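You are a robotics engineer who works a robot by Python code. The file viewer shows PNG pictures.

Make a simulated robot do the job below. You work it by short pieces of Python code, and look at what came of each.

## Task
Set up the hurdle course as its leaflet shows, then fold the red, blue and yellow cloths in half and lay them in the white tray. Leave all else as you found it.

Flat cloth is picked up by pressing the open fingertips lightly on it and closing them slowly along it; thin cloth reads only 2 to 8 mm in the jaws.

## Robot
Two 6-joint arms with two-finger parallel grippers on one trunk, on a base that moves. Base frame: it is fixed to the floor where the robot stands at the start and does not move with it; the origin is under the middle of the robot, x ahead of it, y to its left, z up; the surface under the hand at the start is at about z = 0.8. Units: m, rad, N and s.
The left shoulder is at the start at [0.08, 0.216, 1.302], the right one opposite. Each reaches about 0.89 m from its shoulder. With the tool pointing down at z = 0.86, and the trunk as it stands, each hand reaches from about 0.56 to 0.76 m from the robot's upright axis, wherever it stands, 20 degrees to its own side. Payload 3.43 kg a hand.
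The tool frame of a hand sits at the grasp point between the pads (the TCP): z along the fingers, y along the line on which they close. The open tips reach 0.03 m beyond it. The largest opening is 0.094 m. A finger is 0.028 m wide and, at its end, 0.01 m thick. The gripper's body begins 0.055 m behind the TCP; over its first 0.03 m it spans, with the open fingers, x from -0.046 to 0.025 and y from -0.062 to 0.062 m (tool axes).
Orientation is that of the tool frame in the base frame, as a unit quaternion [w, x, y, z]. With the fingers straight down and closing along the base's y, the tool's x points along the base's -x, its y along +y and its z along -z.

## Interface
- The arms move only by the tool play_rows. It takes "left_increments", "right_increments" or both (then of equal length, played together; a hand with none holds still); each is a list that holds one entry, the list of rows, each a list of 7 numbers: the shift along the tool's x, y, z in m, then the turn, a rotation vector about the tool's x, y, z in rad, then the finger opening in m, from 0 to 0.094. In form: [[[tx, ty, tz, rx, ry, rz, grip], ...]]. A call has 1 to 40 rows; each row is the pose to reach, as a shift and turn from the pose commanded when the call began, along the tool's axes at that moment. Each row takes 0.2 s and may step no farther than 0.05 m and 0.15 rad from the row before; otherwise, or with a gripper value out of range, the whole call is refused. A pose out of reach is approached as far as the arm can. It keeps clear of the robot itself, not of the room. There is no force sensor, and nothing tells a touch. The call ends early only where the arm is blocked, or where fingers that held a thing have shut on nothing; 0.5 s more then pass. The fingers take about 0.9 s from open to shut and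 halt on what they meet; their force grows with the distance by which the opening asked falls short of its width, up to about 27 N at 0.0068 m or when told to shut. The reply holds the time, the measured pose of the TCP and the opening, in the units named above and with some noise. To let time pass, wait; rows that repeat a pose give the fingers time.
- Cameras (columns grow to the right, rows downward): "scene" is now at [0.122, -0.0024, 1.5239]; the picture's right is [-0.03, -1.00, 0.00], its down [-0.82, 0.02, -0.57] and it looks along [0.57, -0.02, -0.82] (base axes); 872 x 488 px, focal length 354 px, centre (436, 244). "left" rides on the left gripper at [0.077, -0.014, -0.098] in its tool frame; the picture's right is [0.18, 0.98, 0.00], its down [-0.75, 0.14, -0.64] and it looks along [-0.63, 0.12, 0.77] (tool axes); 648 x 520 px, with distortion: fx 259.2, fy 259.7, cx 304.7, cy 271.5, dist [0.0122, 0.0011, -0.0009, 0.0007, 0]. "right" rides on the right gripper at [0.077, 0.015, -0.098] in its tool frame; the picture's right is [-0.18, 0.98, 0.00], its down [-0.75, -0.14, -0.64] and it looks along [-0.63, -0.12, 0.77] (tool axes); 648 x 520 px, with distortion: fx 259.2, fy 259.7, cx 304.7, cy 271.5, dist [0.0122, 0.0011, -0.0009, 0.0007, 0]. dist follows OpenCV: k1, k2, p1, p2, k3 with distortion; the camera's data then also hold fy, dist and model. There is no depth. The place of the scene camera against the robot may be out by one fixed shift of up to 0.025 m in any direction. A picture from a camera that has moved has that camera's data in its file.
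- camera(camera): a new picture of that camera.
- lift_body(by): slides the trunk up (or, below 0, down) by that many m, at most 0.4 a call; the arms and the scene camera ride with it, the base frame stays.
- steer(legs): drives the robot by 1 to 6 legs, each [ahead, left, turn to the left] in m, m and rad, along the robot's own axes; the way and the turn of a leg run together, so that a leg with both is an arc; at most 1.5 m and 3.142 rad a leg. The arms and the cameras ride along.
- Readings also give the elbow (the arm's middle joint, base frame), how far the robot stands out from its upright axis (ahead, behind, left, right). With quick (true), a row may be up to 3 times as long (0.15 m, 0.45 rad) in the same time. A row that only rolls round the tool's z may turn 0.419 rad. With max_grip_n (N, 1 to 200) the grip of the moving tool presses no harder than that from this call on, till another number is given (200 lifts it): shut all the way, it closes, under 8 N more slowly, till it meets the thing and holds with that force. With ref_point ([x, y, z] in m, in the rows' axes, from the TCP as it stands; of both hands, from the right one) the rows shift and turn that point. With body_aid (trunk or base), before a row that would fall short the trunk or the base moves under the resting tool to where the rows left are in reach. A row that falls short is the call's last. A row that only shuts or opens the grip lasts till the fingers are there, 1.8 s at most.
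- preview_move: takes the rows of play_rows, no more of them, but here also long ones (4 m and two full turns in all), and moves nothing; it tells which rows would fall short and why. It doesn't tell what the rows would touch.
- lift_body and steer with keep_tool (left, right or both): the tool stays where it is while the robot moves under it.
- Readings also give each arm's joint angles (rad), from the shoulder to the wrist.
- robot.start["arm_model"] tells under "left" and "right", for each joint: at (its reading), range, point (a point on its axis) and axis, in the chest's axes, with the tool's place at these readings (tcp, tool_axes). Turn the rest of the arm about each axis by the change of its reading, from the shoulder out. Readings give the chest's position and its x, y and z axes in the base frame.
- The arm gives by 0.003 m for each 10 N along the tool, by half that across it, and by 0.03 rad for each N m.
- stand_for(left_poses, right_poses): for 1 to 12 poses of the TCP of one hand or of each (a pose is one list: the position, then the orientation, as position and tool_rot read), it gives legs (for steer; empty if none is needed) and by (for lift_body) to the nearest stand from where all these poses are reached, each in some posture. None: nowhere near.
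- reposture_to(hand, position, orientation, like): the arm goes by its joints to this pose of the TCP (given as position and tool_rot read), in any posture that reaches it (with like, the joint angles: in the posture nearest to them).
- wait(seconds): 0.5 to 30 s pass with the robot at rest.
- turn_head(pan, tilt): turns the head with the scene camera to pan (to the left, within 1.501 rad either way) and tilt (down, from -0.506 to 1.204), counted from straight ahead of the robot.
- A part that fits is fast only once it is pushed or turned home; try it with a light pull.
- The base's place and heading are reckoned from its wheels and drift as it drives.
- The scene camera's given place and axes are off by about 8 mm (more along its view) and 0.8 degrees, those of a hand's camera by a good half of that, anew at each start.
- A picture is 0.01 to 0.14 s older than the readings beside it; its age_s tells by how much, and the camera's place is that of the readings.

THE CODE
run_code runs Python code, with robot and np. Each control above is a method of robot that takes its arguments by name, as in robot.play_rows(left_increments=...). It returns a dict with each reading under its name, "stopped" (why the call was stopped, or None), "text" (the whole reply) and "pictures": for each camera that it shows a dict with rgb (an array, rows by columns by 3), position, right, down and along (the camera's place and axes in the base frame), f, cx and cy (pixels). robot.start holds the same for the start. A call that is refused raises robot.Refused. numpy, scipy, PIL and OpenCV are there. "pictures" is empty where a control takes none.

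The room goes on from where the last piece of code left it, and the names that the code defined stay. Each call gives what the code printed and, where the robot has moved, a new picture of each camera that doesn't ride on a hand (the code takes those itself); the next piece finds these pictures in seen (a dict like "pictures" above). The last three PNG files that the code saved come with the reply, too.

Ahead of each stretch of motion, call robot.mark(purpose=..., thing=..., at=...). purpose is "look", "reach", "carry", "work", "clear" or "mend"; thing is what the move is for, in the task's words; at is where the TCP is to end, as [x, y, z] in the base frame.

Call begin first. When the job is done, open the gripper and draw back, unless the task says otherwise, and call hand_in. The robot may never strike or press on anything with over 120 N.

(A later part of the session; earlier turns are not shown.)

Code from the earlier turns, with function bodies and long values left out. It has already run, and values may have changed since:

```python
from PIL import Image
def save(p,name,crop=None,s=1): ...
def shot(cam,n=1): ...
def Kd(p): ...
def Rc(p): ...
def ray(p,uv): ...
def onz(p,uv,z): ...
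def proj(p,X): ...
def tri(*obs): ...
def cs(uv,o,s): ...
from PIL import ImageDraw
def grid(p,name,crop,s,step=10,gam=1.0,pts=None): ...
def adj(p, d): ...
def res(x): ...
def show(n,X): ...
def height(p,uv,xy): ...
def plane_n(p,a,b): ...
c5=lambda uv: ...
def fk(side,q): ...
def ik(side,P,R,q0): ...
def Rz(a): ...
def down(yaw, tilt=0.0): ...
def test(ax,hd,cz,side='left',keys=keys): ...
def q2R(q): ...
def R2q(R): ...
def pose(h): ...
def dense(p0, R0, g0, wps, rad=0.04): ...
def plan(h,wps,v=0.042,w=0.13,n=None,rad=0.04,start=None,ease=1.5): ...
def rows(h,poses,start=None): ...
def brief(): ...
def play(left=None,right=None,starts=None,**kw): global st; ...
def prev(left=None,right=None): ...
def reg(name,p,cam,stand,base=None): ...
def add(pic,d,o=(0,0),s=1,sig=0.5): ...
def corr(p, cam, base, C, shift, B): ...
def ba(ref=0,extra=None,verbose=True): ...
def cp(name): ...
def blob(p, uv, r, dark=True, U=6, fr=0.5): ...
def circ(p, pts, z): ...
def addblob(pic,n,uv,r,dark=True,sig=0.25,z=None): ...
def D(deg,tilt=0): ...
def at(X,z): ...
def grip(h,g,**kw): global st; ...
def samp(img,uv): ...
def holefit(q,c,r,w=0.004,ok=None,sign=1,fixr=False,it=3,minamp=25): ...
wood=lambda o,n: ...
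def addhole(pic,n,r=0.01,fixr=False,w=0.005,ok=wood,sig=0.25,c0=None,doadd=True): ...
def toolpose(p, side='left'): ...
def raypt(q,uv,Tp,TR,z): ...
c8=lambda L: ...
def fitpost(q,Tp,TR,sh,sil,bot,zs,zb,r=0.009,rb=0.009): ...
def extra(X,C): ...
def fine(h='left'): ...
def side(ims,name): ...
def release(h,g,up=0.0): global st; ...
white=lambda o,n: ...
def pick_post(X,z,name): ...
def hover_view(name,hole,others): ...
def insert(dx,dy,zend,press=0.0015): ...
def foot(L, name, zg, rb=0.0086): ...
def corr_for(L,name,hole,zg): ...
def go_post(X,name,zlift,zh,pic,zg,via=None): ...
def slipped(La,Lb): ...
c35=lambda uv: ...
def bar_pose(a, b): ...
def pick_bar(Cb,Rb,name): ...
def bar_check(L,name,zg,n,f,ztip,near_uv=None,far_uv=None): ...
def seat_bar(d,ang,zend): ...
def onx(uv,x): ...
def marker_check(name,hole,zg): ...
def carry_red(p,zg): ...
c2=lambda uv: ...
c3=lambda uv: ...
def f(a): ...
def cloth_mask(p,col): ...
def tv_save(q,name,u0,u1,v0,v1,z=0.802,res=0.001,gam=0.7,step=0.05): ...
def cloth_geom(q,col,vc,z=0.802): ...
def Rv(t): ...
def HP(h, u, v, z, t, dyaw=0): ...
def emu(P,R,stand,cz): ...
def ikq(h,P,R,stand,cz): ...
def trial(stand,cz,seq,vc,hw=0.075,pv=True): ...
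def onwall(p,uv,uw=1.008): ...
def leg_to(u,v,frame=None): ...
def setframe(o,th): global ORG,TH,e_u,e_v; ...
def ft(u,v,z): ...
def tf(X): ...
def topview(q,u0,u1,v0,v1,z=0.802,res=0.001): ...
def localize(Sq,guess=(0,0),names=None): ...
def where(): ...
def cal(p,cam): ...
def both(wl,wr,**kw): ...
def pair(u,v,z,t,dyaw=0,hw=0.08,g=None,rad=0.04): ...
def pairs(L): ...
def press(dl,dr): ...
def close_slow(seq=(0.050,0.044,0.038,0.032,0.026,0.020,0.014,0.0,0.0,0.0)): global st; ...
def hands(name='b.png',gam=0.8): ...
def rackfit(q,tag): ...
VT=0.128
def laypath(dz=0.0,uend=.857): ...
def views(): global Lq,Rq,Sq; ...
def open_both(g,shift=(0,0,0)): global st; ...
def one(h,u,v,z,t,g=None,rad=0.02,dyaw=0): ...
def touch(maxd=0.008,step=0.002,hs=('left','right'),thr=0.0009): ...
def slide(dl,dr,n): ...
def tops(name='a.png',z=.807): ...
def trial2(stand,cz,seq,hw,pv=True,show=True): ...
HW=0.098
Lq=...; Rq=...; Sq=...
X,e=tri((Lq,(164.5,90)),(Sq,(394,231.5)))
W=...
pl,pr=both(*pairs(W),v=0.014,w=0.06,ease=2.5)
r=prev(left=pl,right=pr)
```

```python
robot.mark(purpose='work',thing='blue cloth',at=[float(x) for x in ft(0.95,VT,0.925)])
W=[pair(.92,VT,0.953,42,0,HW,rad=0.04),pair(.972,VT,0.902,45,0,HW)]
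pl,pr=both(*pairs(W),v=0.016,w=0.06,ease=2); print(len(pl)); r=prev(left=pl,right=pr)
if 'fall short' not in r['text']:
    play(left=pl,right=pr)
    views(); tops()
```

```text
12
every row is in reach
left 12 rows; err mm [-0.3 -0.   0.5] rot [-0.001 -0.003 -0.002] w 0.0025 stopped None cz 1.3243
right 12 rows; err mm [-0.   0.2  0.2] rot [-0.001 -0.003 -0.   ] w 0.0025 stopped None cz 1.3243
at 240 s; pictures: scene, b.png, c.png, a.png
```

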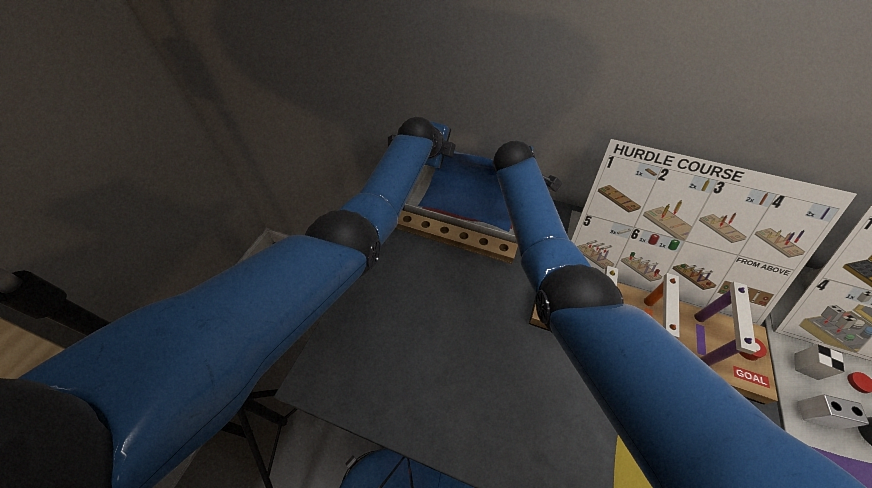

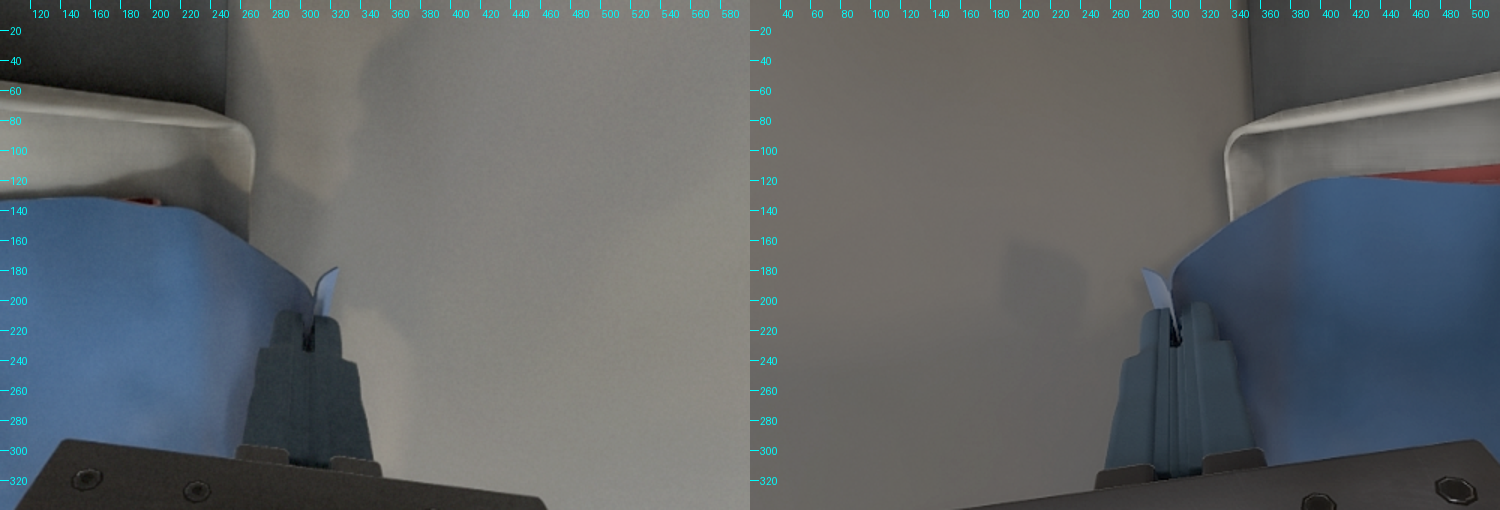

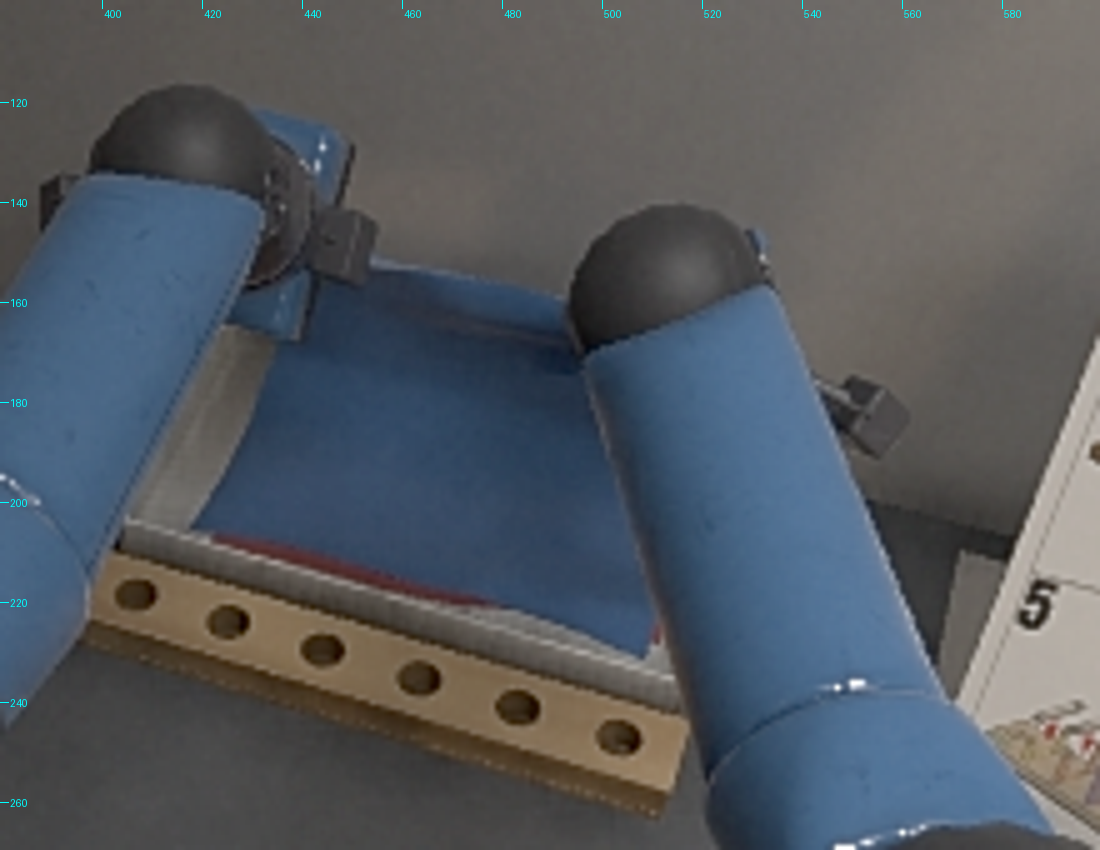

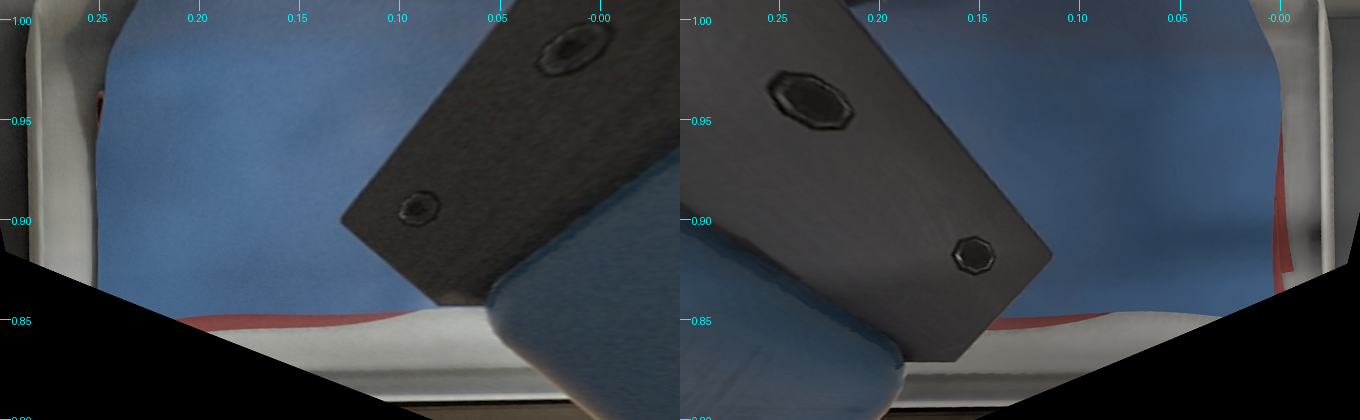

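```python
robot.mark(purpose='work',thing='blue cloth',at=[float(x) for x in ft(0.875,VT,0.863)])
wl=[one('left',.936,VT+HW,.888,42),one('left',.906,VT+HW,.864,37),one('left',.889,VT+HW,.838,32)]
wr=[one('right',.938,VT-HW,.888,42),one('right',.909,VT-HW,.864,37),one('right',.893,VT-HW,.838,32)]
pl,pr=both(wl,wr,v=0.014,w=0.06,ease=2); print(len(pl)); r=prev(left=pl,right=pr)
if 'fall short' not in r['text']:
    play(left=pl,right=pr)
    views(); tops(z=.81)
```

```text
10
every row is in reach
left 10 rows; err mm [-0.5 -0.3 -0.5] rot [-0.002 -0.002 -0.001] w 0.0024 stopped None cz 1.3243
right 10 rows; err mm [ 0.2 -0.6 -0.2] rot [-0.001 -0.002  0.002] w 0.0025 stopped None cz 1.3243
at 243 s; pictures: scene, b.png, c.png, a.png
```

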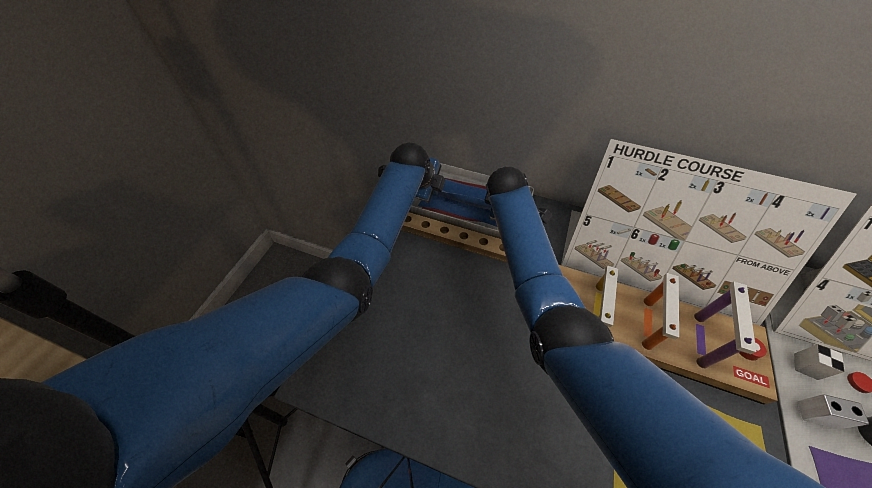

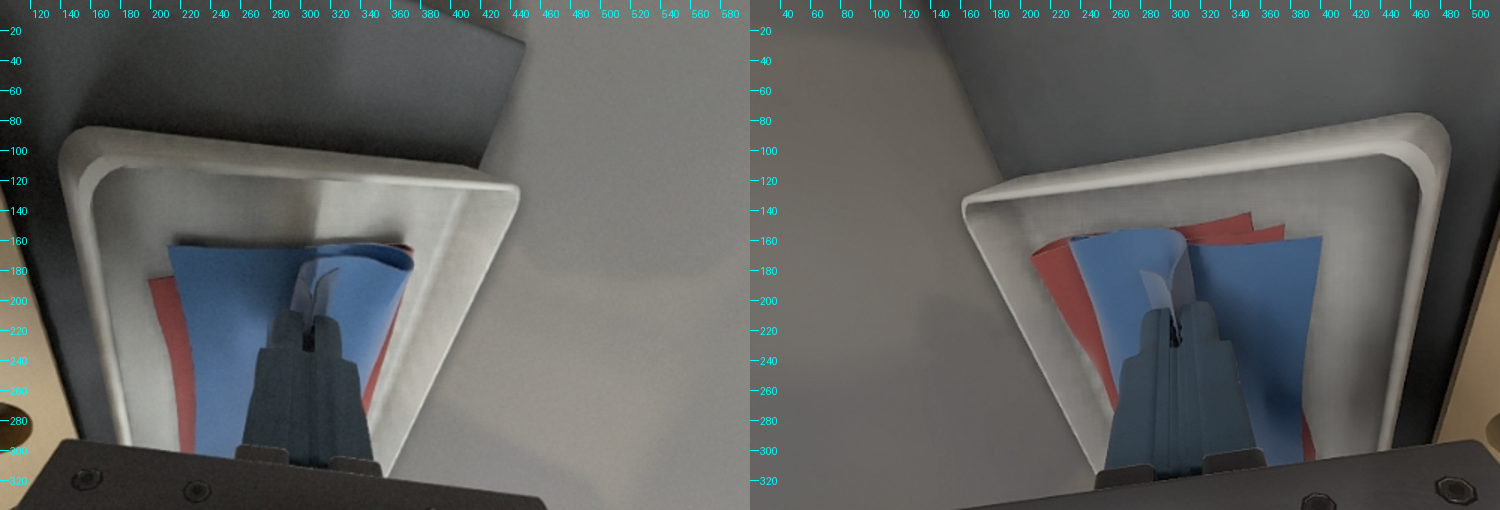

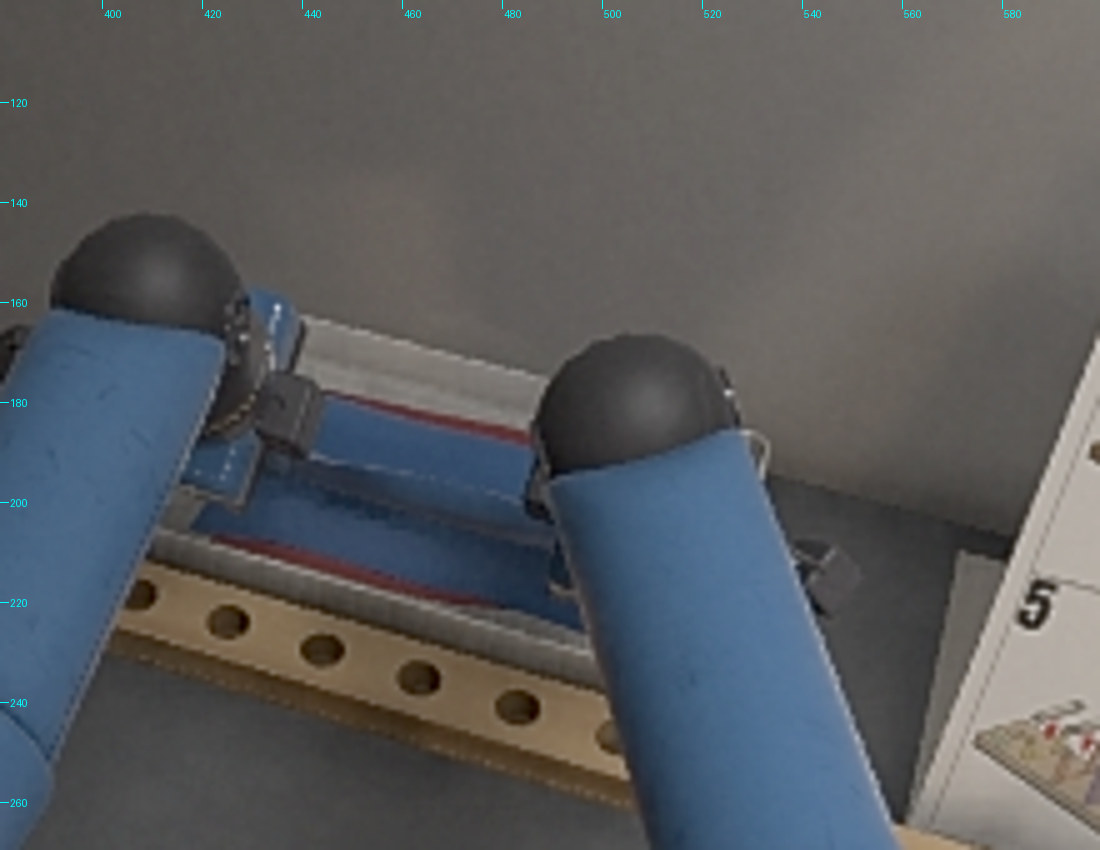

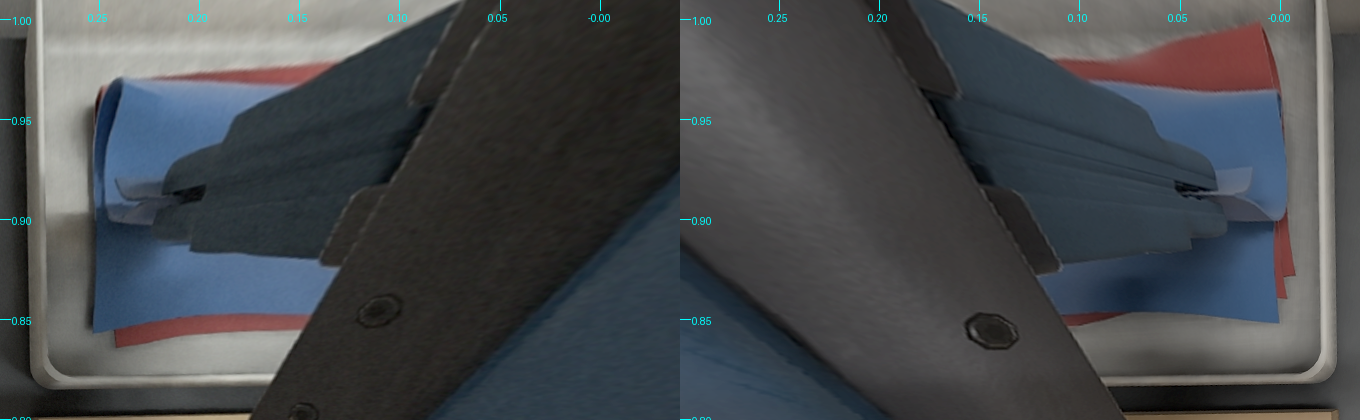

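```python
robot.mark(purpose='clear',thing='blue cloth',at=[float(x) for x in ft(0.84,VT,0.91)])
open_both(0.028)
views(); tops(z=.812)
```

```text
opened 0.0284 0.0286 None
at 244 s; pictures: scene, b.png, c.png, a.png
```

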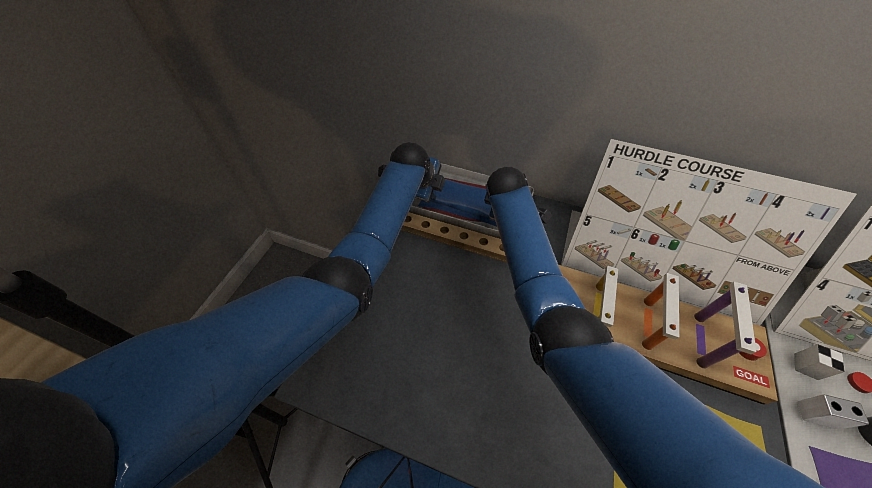

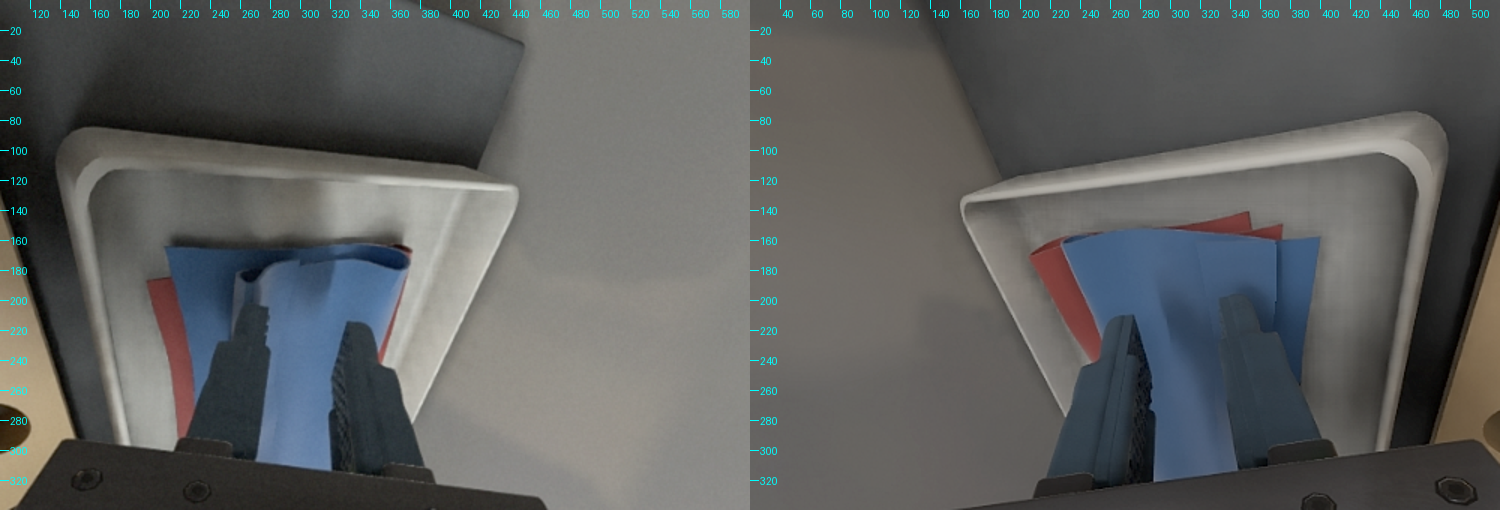

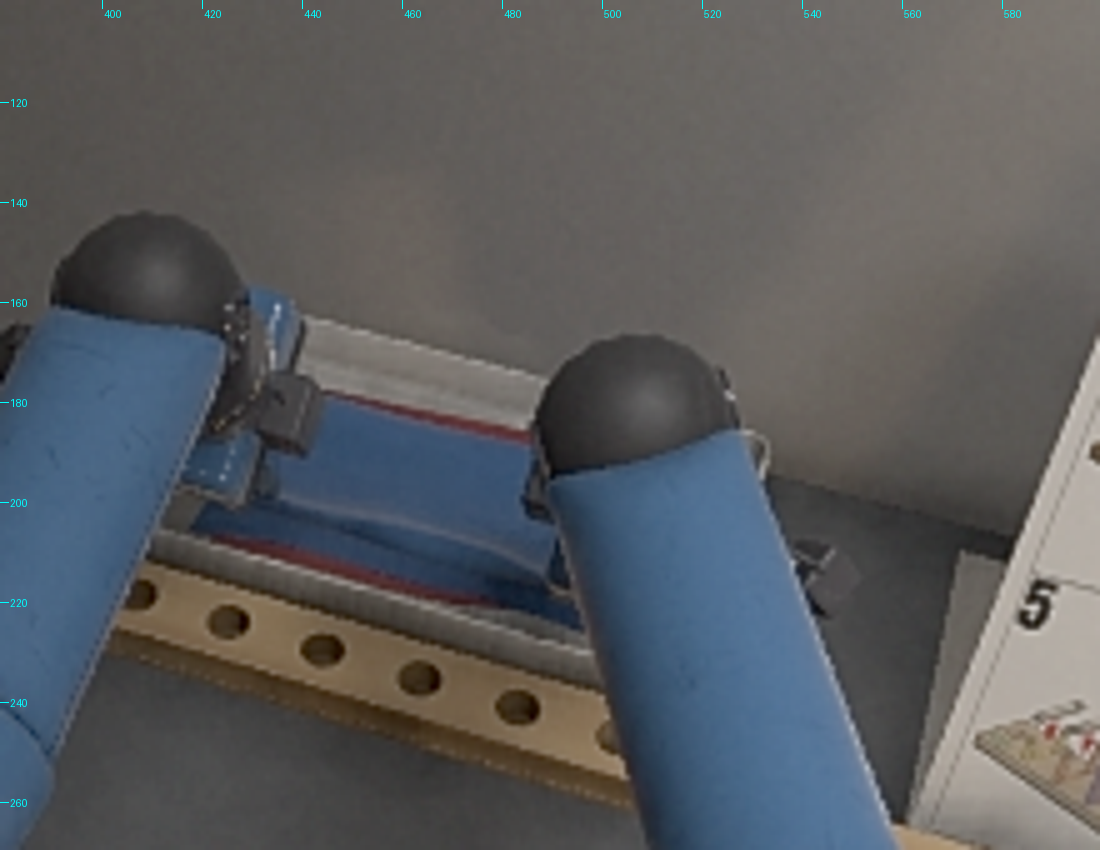

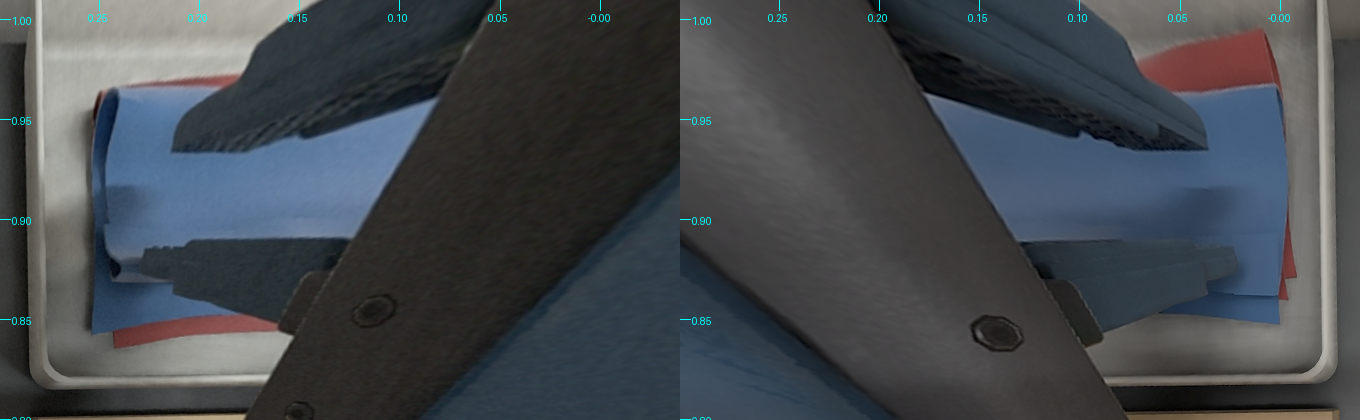

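```python
Lq=cal(shot('left',10),'left'); Rq=cal(shot('right',10),'right'); Sq=cal(shot('scene',12),'scene')
grid(Lq,'a.png',(200,150,380,290),7,10,0.6)
grid(Rq,'b.png',(240,140,420,280),7,10,0.6)
grid(Sq,'c.png',(410,170,520,235),11,10,0.55)
```

```text
at 244 s; pictures: a.png, b.png, c.png
```

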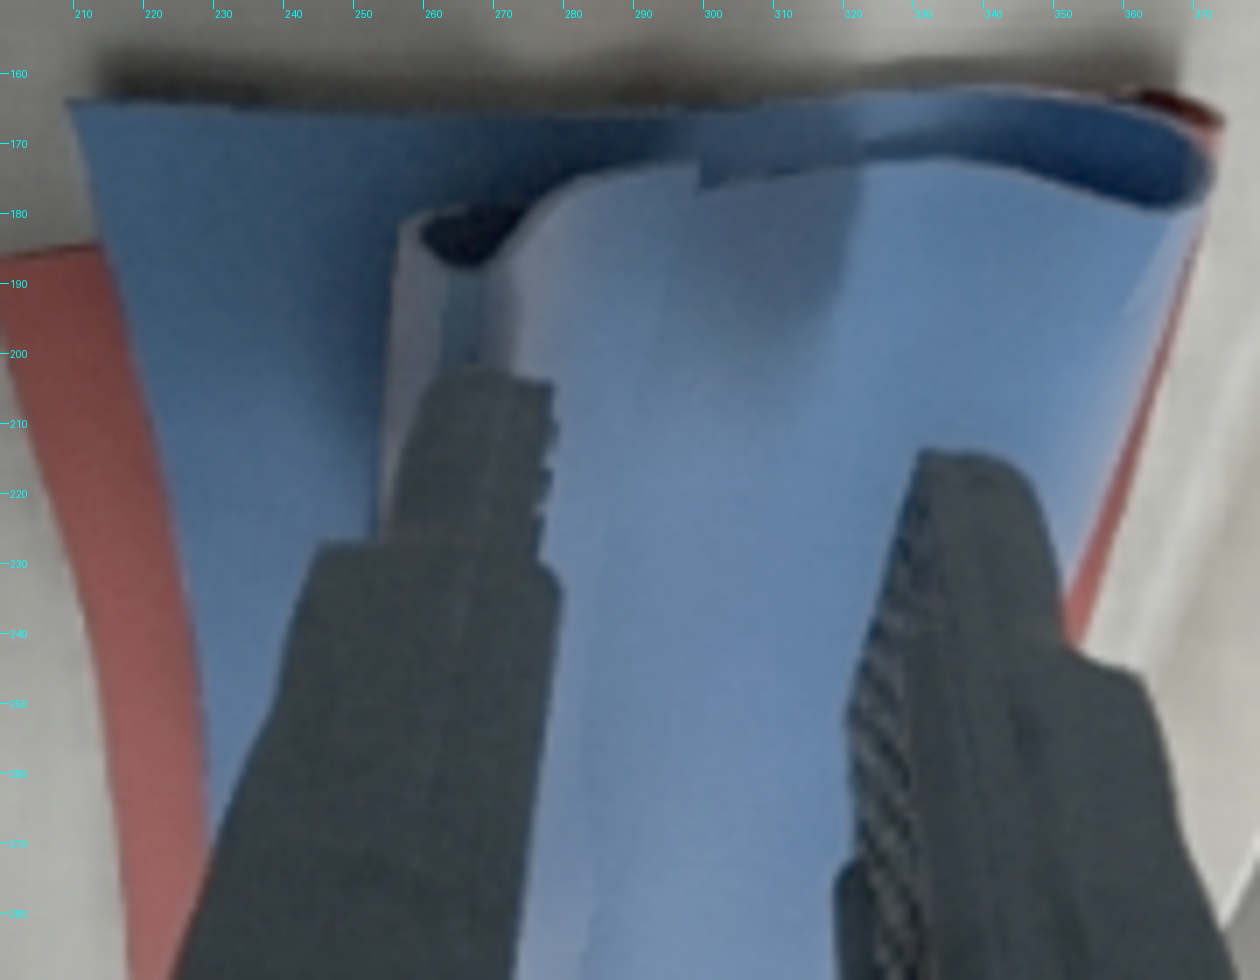

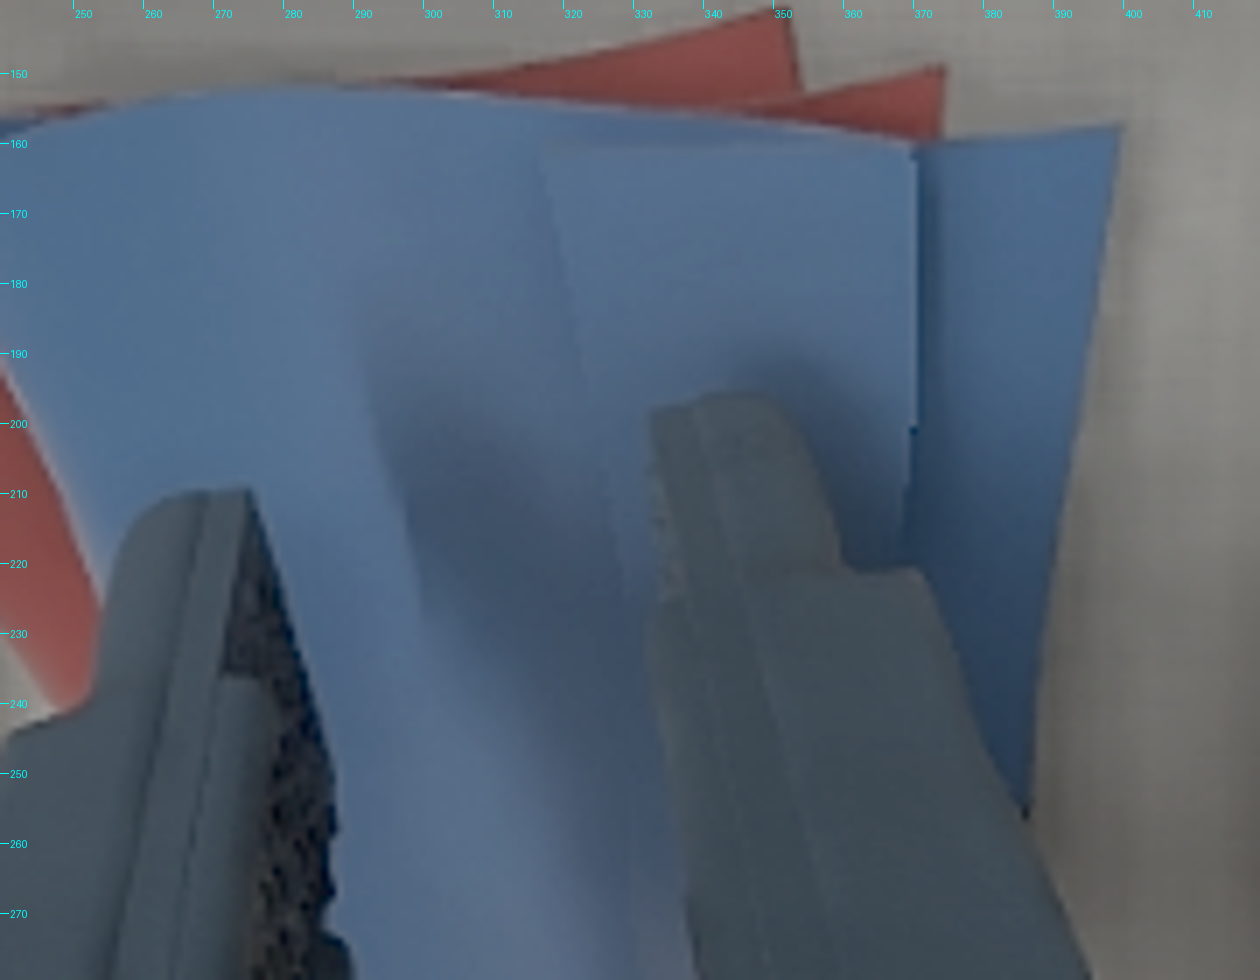

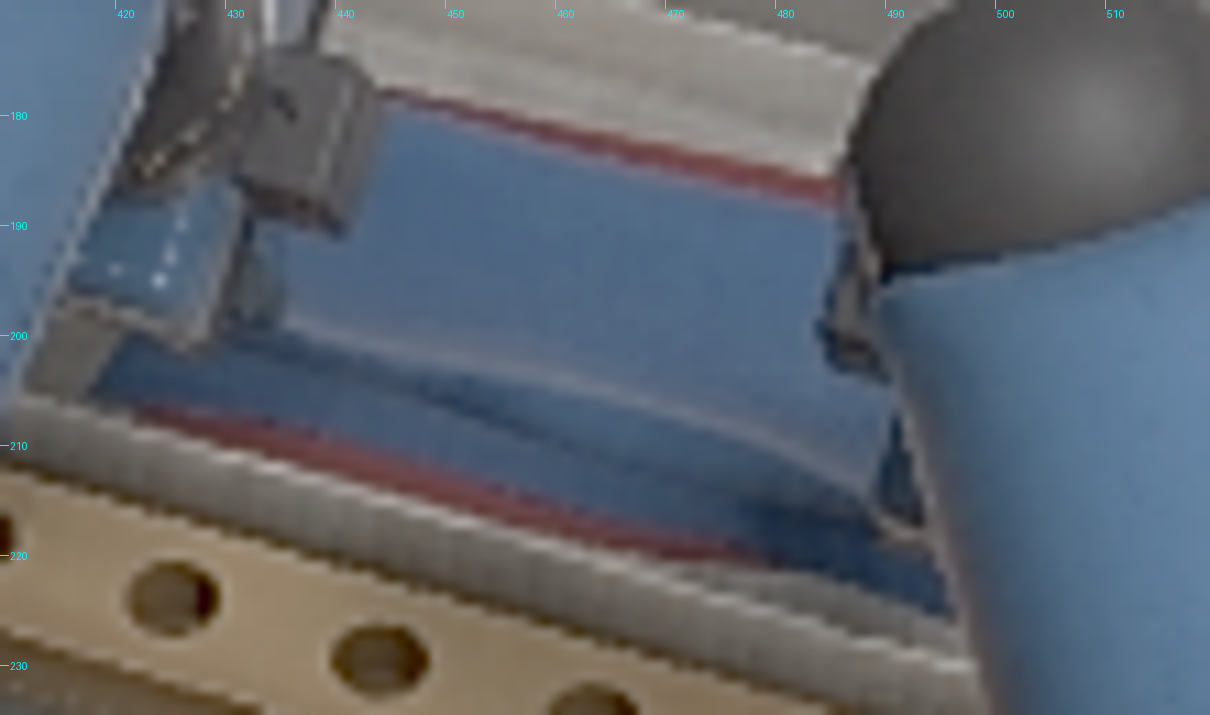

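```python
import cv2
def avg(cam,n):
    acc=0
    for i in range(n):
        p=robot.camera(camera=cam)['pictures'][cam]; acc=acc+p['rgb'].astype(float)
    p=dict(p); p['f32']=acc/n; p['rgb']=np.clip(acc/n+.5,0,255).astype(np.uint8); return p
def enh(p,box,s,name,sig=9,gain=7):
    g=p['f32'][...,2]*0.5+p['f32'][...,1]*0.5
    x0,y0,x1,y1=box
    lg=np.log(g+5); hp=cv2.GaussianBlur(lg,(0,0),0.7)-cv2.GaussianBlur(lg,(0,0),sig)
    im=np.clip(128+hp*128*gain,0,255)[y0:y1,x0:x1].astype(np.uint8)
    I=Image.fromarray(im).resize(((x1-x0)*s,(y1-y0)*s),Image.BICUBIC).convert('RGB'); d=ImageDraw.Draw(I)
    for x in range((x0//20+1)*20,x1,20): d.text(((x-x0)*s,2),str(x),fill=(255,0,0))
    for y in range((y0//20+1)*20,y1,20): d.text((2,(y-y0)*s),str(y),fill=(255,0,0))
    if name: I.save(name)
    return I
La,Ra,Sa=avg('left',16),avg('right',16),avg('scene',24)
enh(La,(200,150,380,330),5,'a.png',sig=4,gain=12); enh(Ra,(240,140,420,330),5,'b.png',sig=4,gain=12); enh(Sa,(410,170,510,235),11,'c.png',sig=6,gain=5)
```

```text
at 244 s; pictures: a.png, b.png, c.png
```

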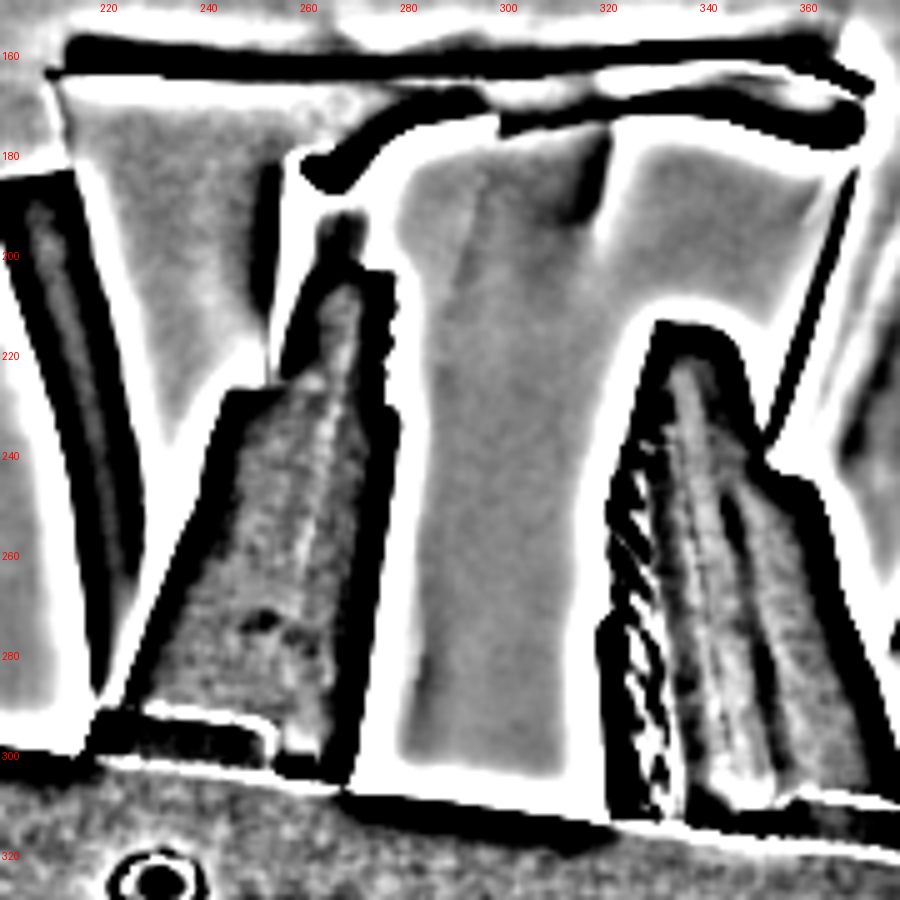

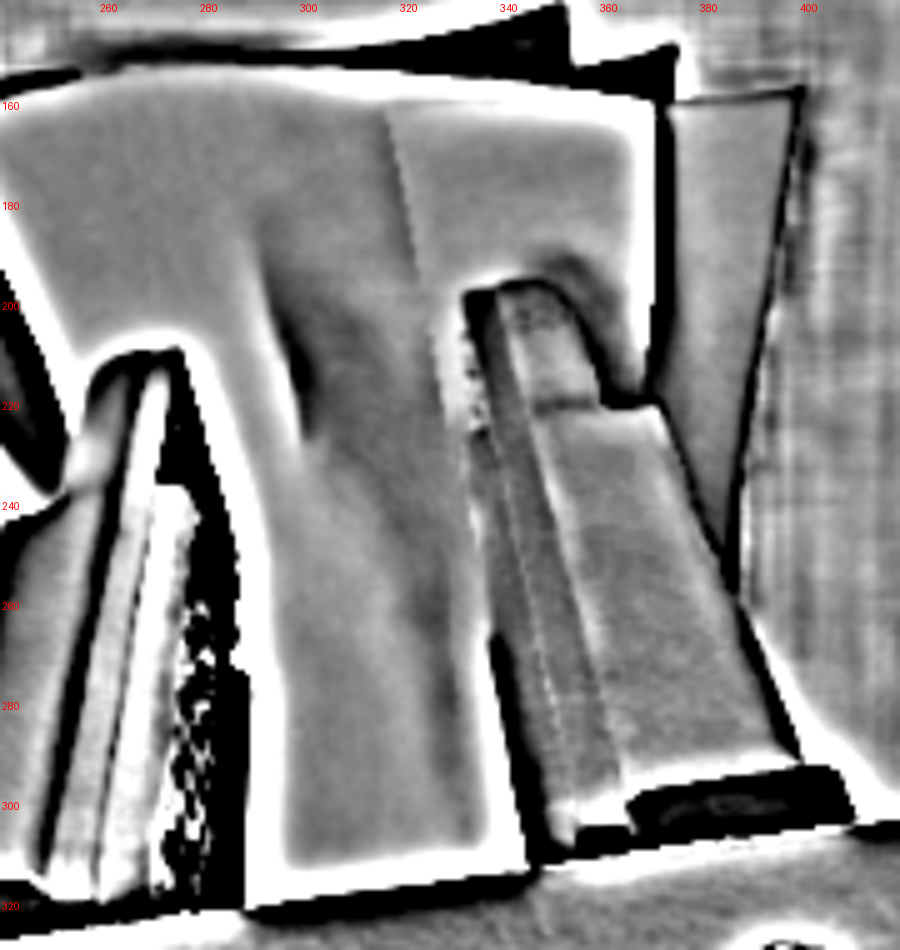

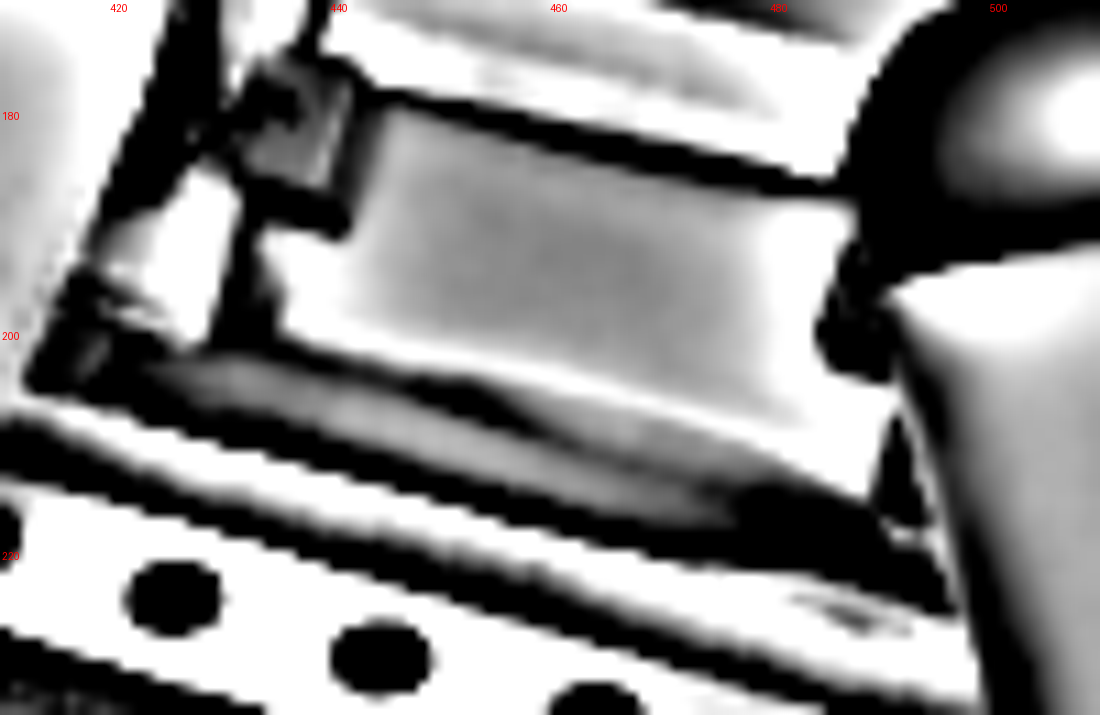

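```python
wl=[one('left',.880,VT+HW,.86,29),one('left',.885,VT+HW,.895,24)]
wr=[one('right',.884,VT-HW,.86,29),one('right',.885,VT-HW,.895,24)]
pl,pr=both(wl,wr,v=0.02,w=0.06); print(len(pl)); r=prev(left=pl,right=pr)
if 'fall short' not in r['text']:
    play(left=pl,right=pr)
    La,Ra,Sa=avg('left',10),avg('right',10),avg('scene',16)
    Lq,Rq,Sq=cal(La,'left'),cal(Ra,'right'),cal(Sa,'scene')
    side([grid(Lq,None,(200,80,420,330),3.4,20,0.7),grid(Rq,None,(200,80,420,330),3.4,20,0.7)],'b.png')
    grid(Sq,'c.png',(405,165,525,245),10,10,0.55)
    tops(z=.812)
```

```text
5
every row is in reach
left 5 rows; err mm [ 0.  -0.6 -0.2] rot [-0.001 -0.001  0.007] w 0.0284 stopped None cz 1.3243
right 5 rows; err mm [0.2 1.1 0.4] rot [-0.002 -0.003  0.004] w 0.0286 stopped None cz 1.3243
at 245 s; pictures: scene, b.png, c.png, a.png
```

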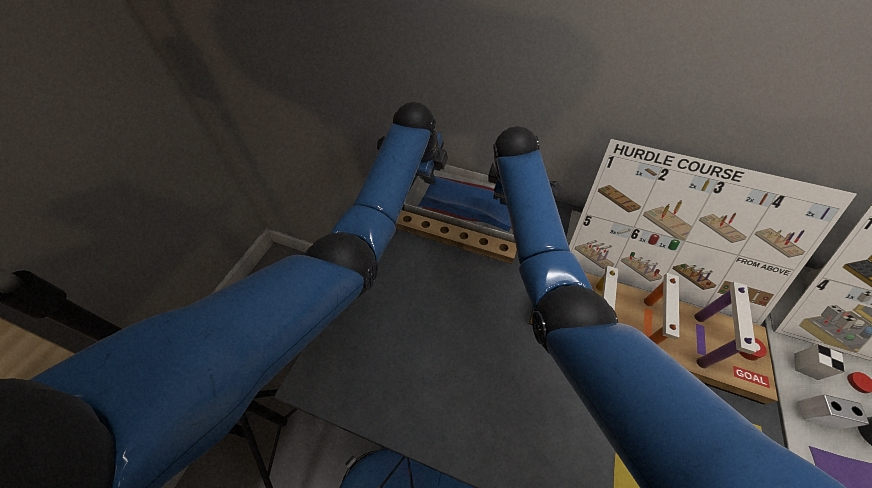

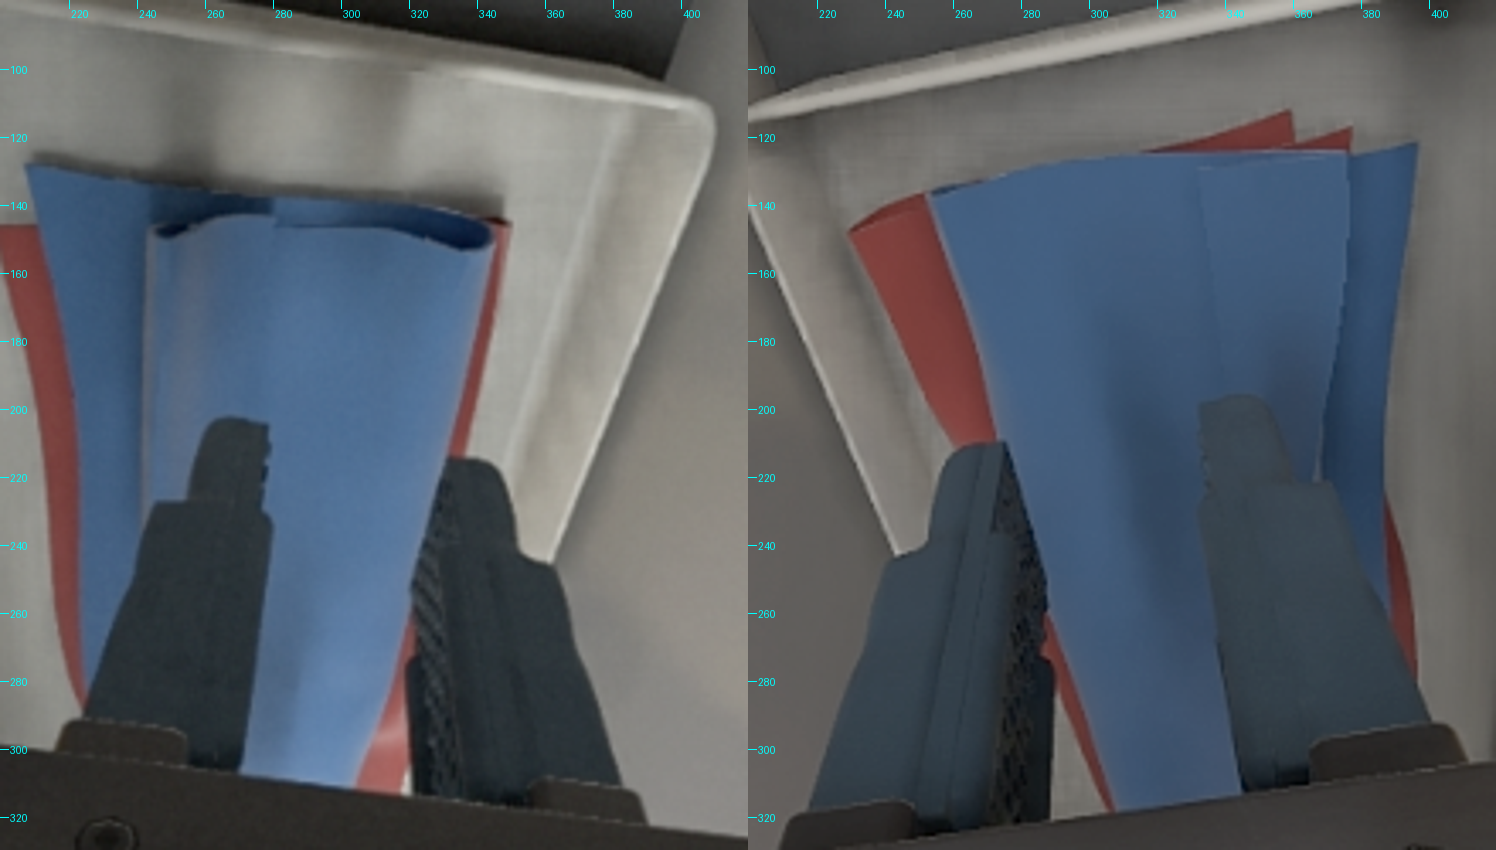

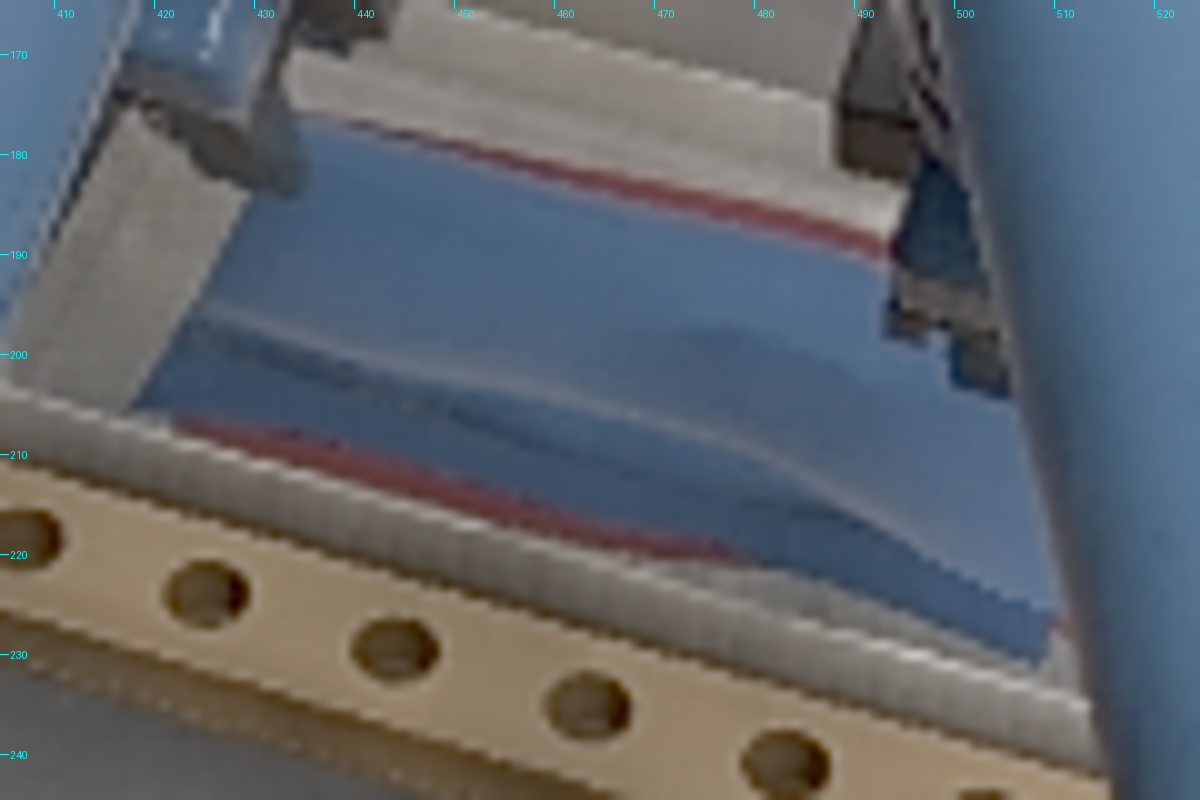

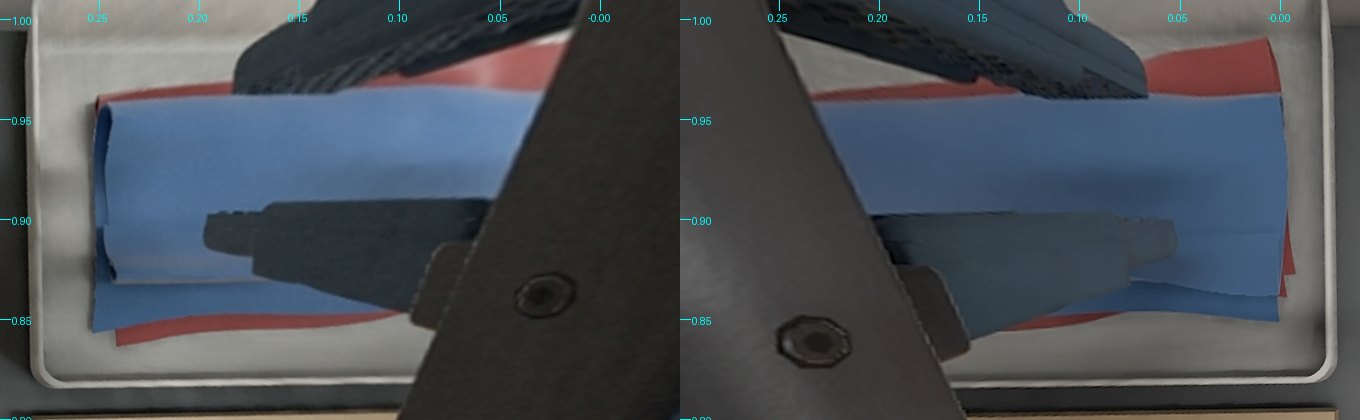

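```python
for px in [(424,197.5),(438,203),(450,206),(460,210.5),(470,213.5),(480,215.5),(489,216.5),(498,222),(508,226)]:
    print('base',px,tf(onz(Sq,px,0.811)).round(3))
for px in [(426,195.5),(438,199.5),(450,202),(460,204),(470,207),(480,210),(489,215)]:
    print('top',px,[tf(onz(Sq,px,z)).round(3).tolist() for z in (0.82,0.83,0.838)])
print('check corners',tf(onz(Sq,(417.5,205),0.809)).round(3),tf(onz(Sq,(508.5,231),0.807)).round(3))
enh(La,(220,130,360,310),5,'a.png',sig=4,gain=12); enh(Ra,(270,115,410,320),5,'b.png',sig=4,gain=12)
for t in (10,15,20):
    pr=plan('right',[one('right',.912,.09,.85,t+3),one('right',.912,.09,.8185,t),one('right',.86,.085,.8185,t)],v=0.02,w=0.06); r=prev(right=pr)
```

```text
base (424, 197.5) [0.879 0.246 0.811]
base (438, 203) [0.874 0.204 0.811]
base (450, 206) [0.876 0.17  0.811]
base (460, 210.5) [0.871 0.14  0.811]
base (470, 213.5) [0.871 0.113 0.811]
base (480, 215.5) [0.874 0.086 0.811]
base (489, 216.5) [0.879 0.063 0.811]
base (498, 222) [0.87  0.037 0.811]
base (508, 226) [0.867 0.009 0.811]
top (426, 195.5) [[0.88, 0.24, 0.82], [0.871, 0.237, 0.83], [0.864, 0.234, 0.838]]
top (438, 199.5) [[0.878, 0.205, 0.82], [0.869, 0.202, 0.83], [0.862, 0.2, 0.838]]
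top (450, 202) [[0.881, 0.173, 0.82], [0.873, 0.17, 0.83], [0.866, 0.168, 0.838]]
top (460, 204) [[0.885, 0.146, 0.82], [0.876, 0.143, 0.83], [0.869, 0.141, 0.838]]
top (470, 207) [[0.884, 0.118, 0.82], [0.876, 0.116, 0.83], [0.868, 0.114, 0.838]]
top (480, 210) [[0.884, 0.09, 0.82], [0.875, 0.089, 0.83], [0.868, 0.088, 0.838]]
top (489, 215) [[0.876, 0.064, 0.82], [0.868, 0.063, 0.83], [0.861, 0.062, 0.838]]
check corners [0.849 0.253 0.809] [0.855 0.004 0.807]
right hand would fall short: row 3, 4, 5, 6, 7, 8, 9, 10 (row 3: the arm is stretched; short by 0.003 m and 0.0 rad; the last pose is in reach with the trunk moved by -0.1 m; with body_aid the robot looks for a place from which the rows are in reach)
right hand would fall short: row 4, 5, 6, 7, 8, 9, 10 (row 4: the arm is stretched; short by 0.014 m and 0.017 rad; the last pose is in reach with the trunk moved by -0.05 m; with body_aid the robot looks for a place from which the rows are in reach)
right hand would fall short: row 4, 5, 6, 7, 8, 9 (row 4: the arm is stretched; short by 0.006 m and 0.0 rad; another posture of the arm reaches the last pose; with body_aid the robot looks for a place from which the rows are in reach)
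at 245 s; pictures: scene, a.png, b.png
```

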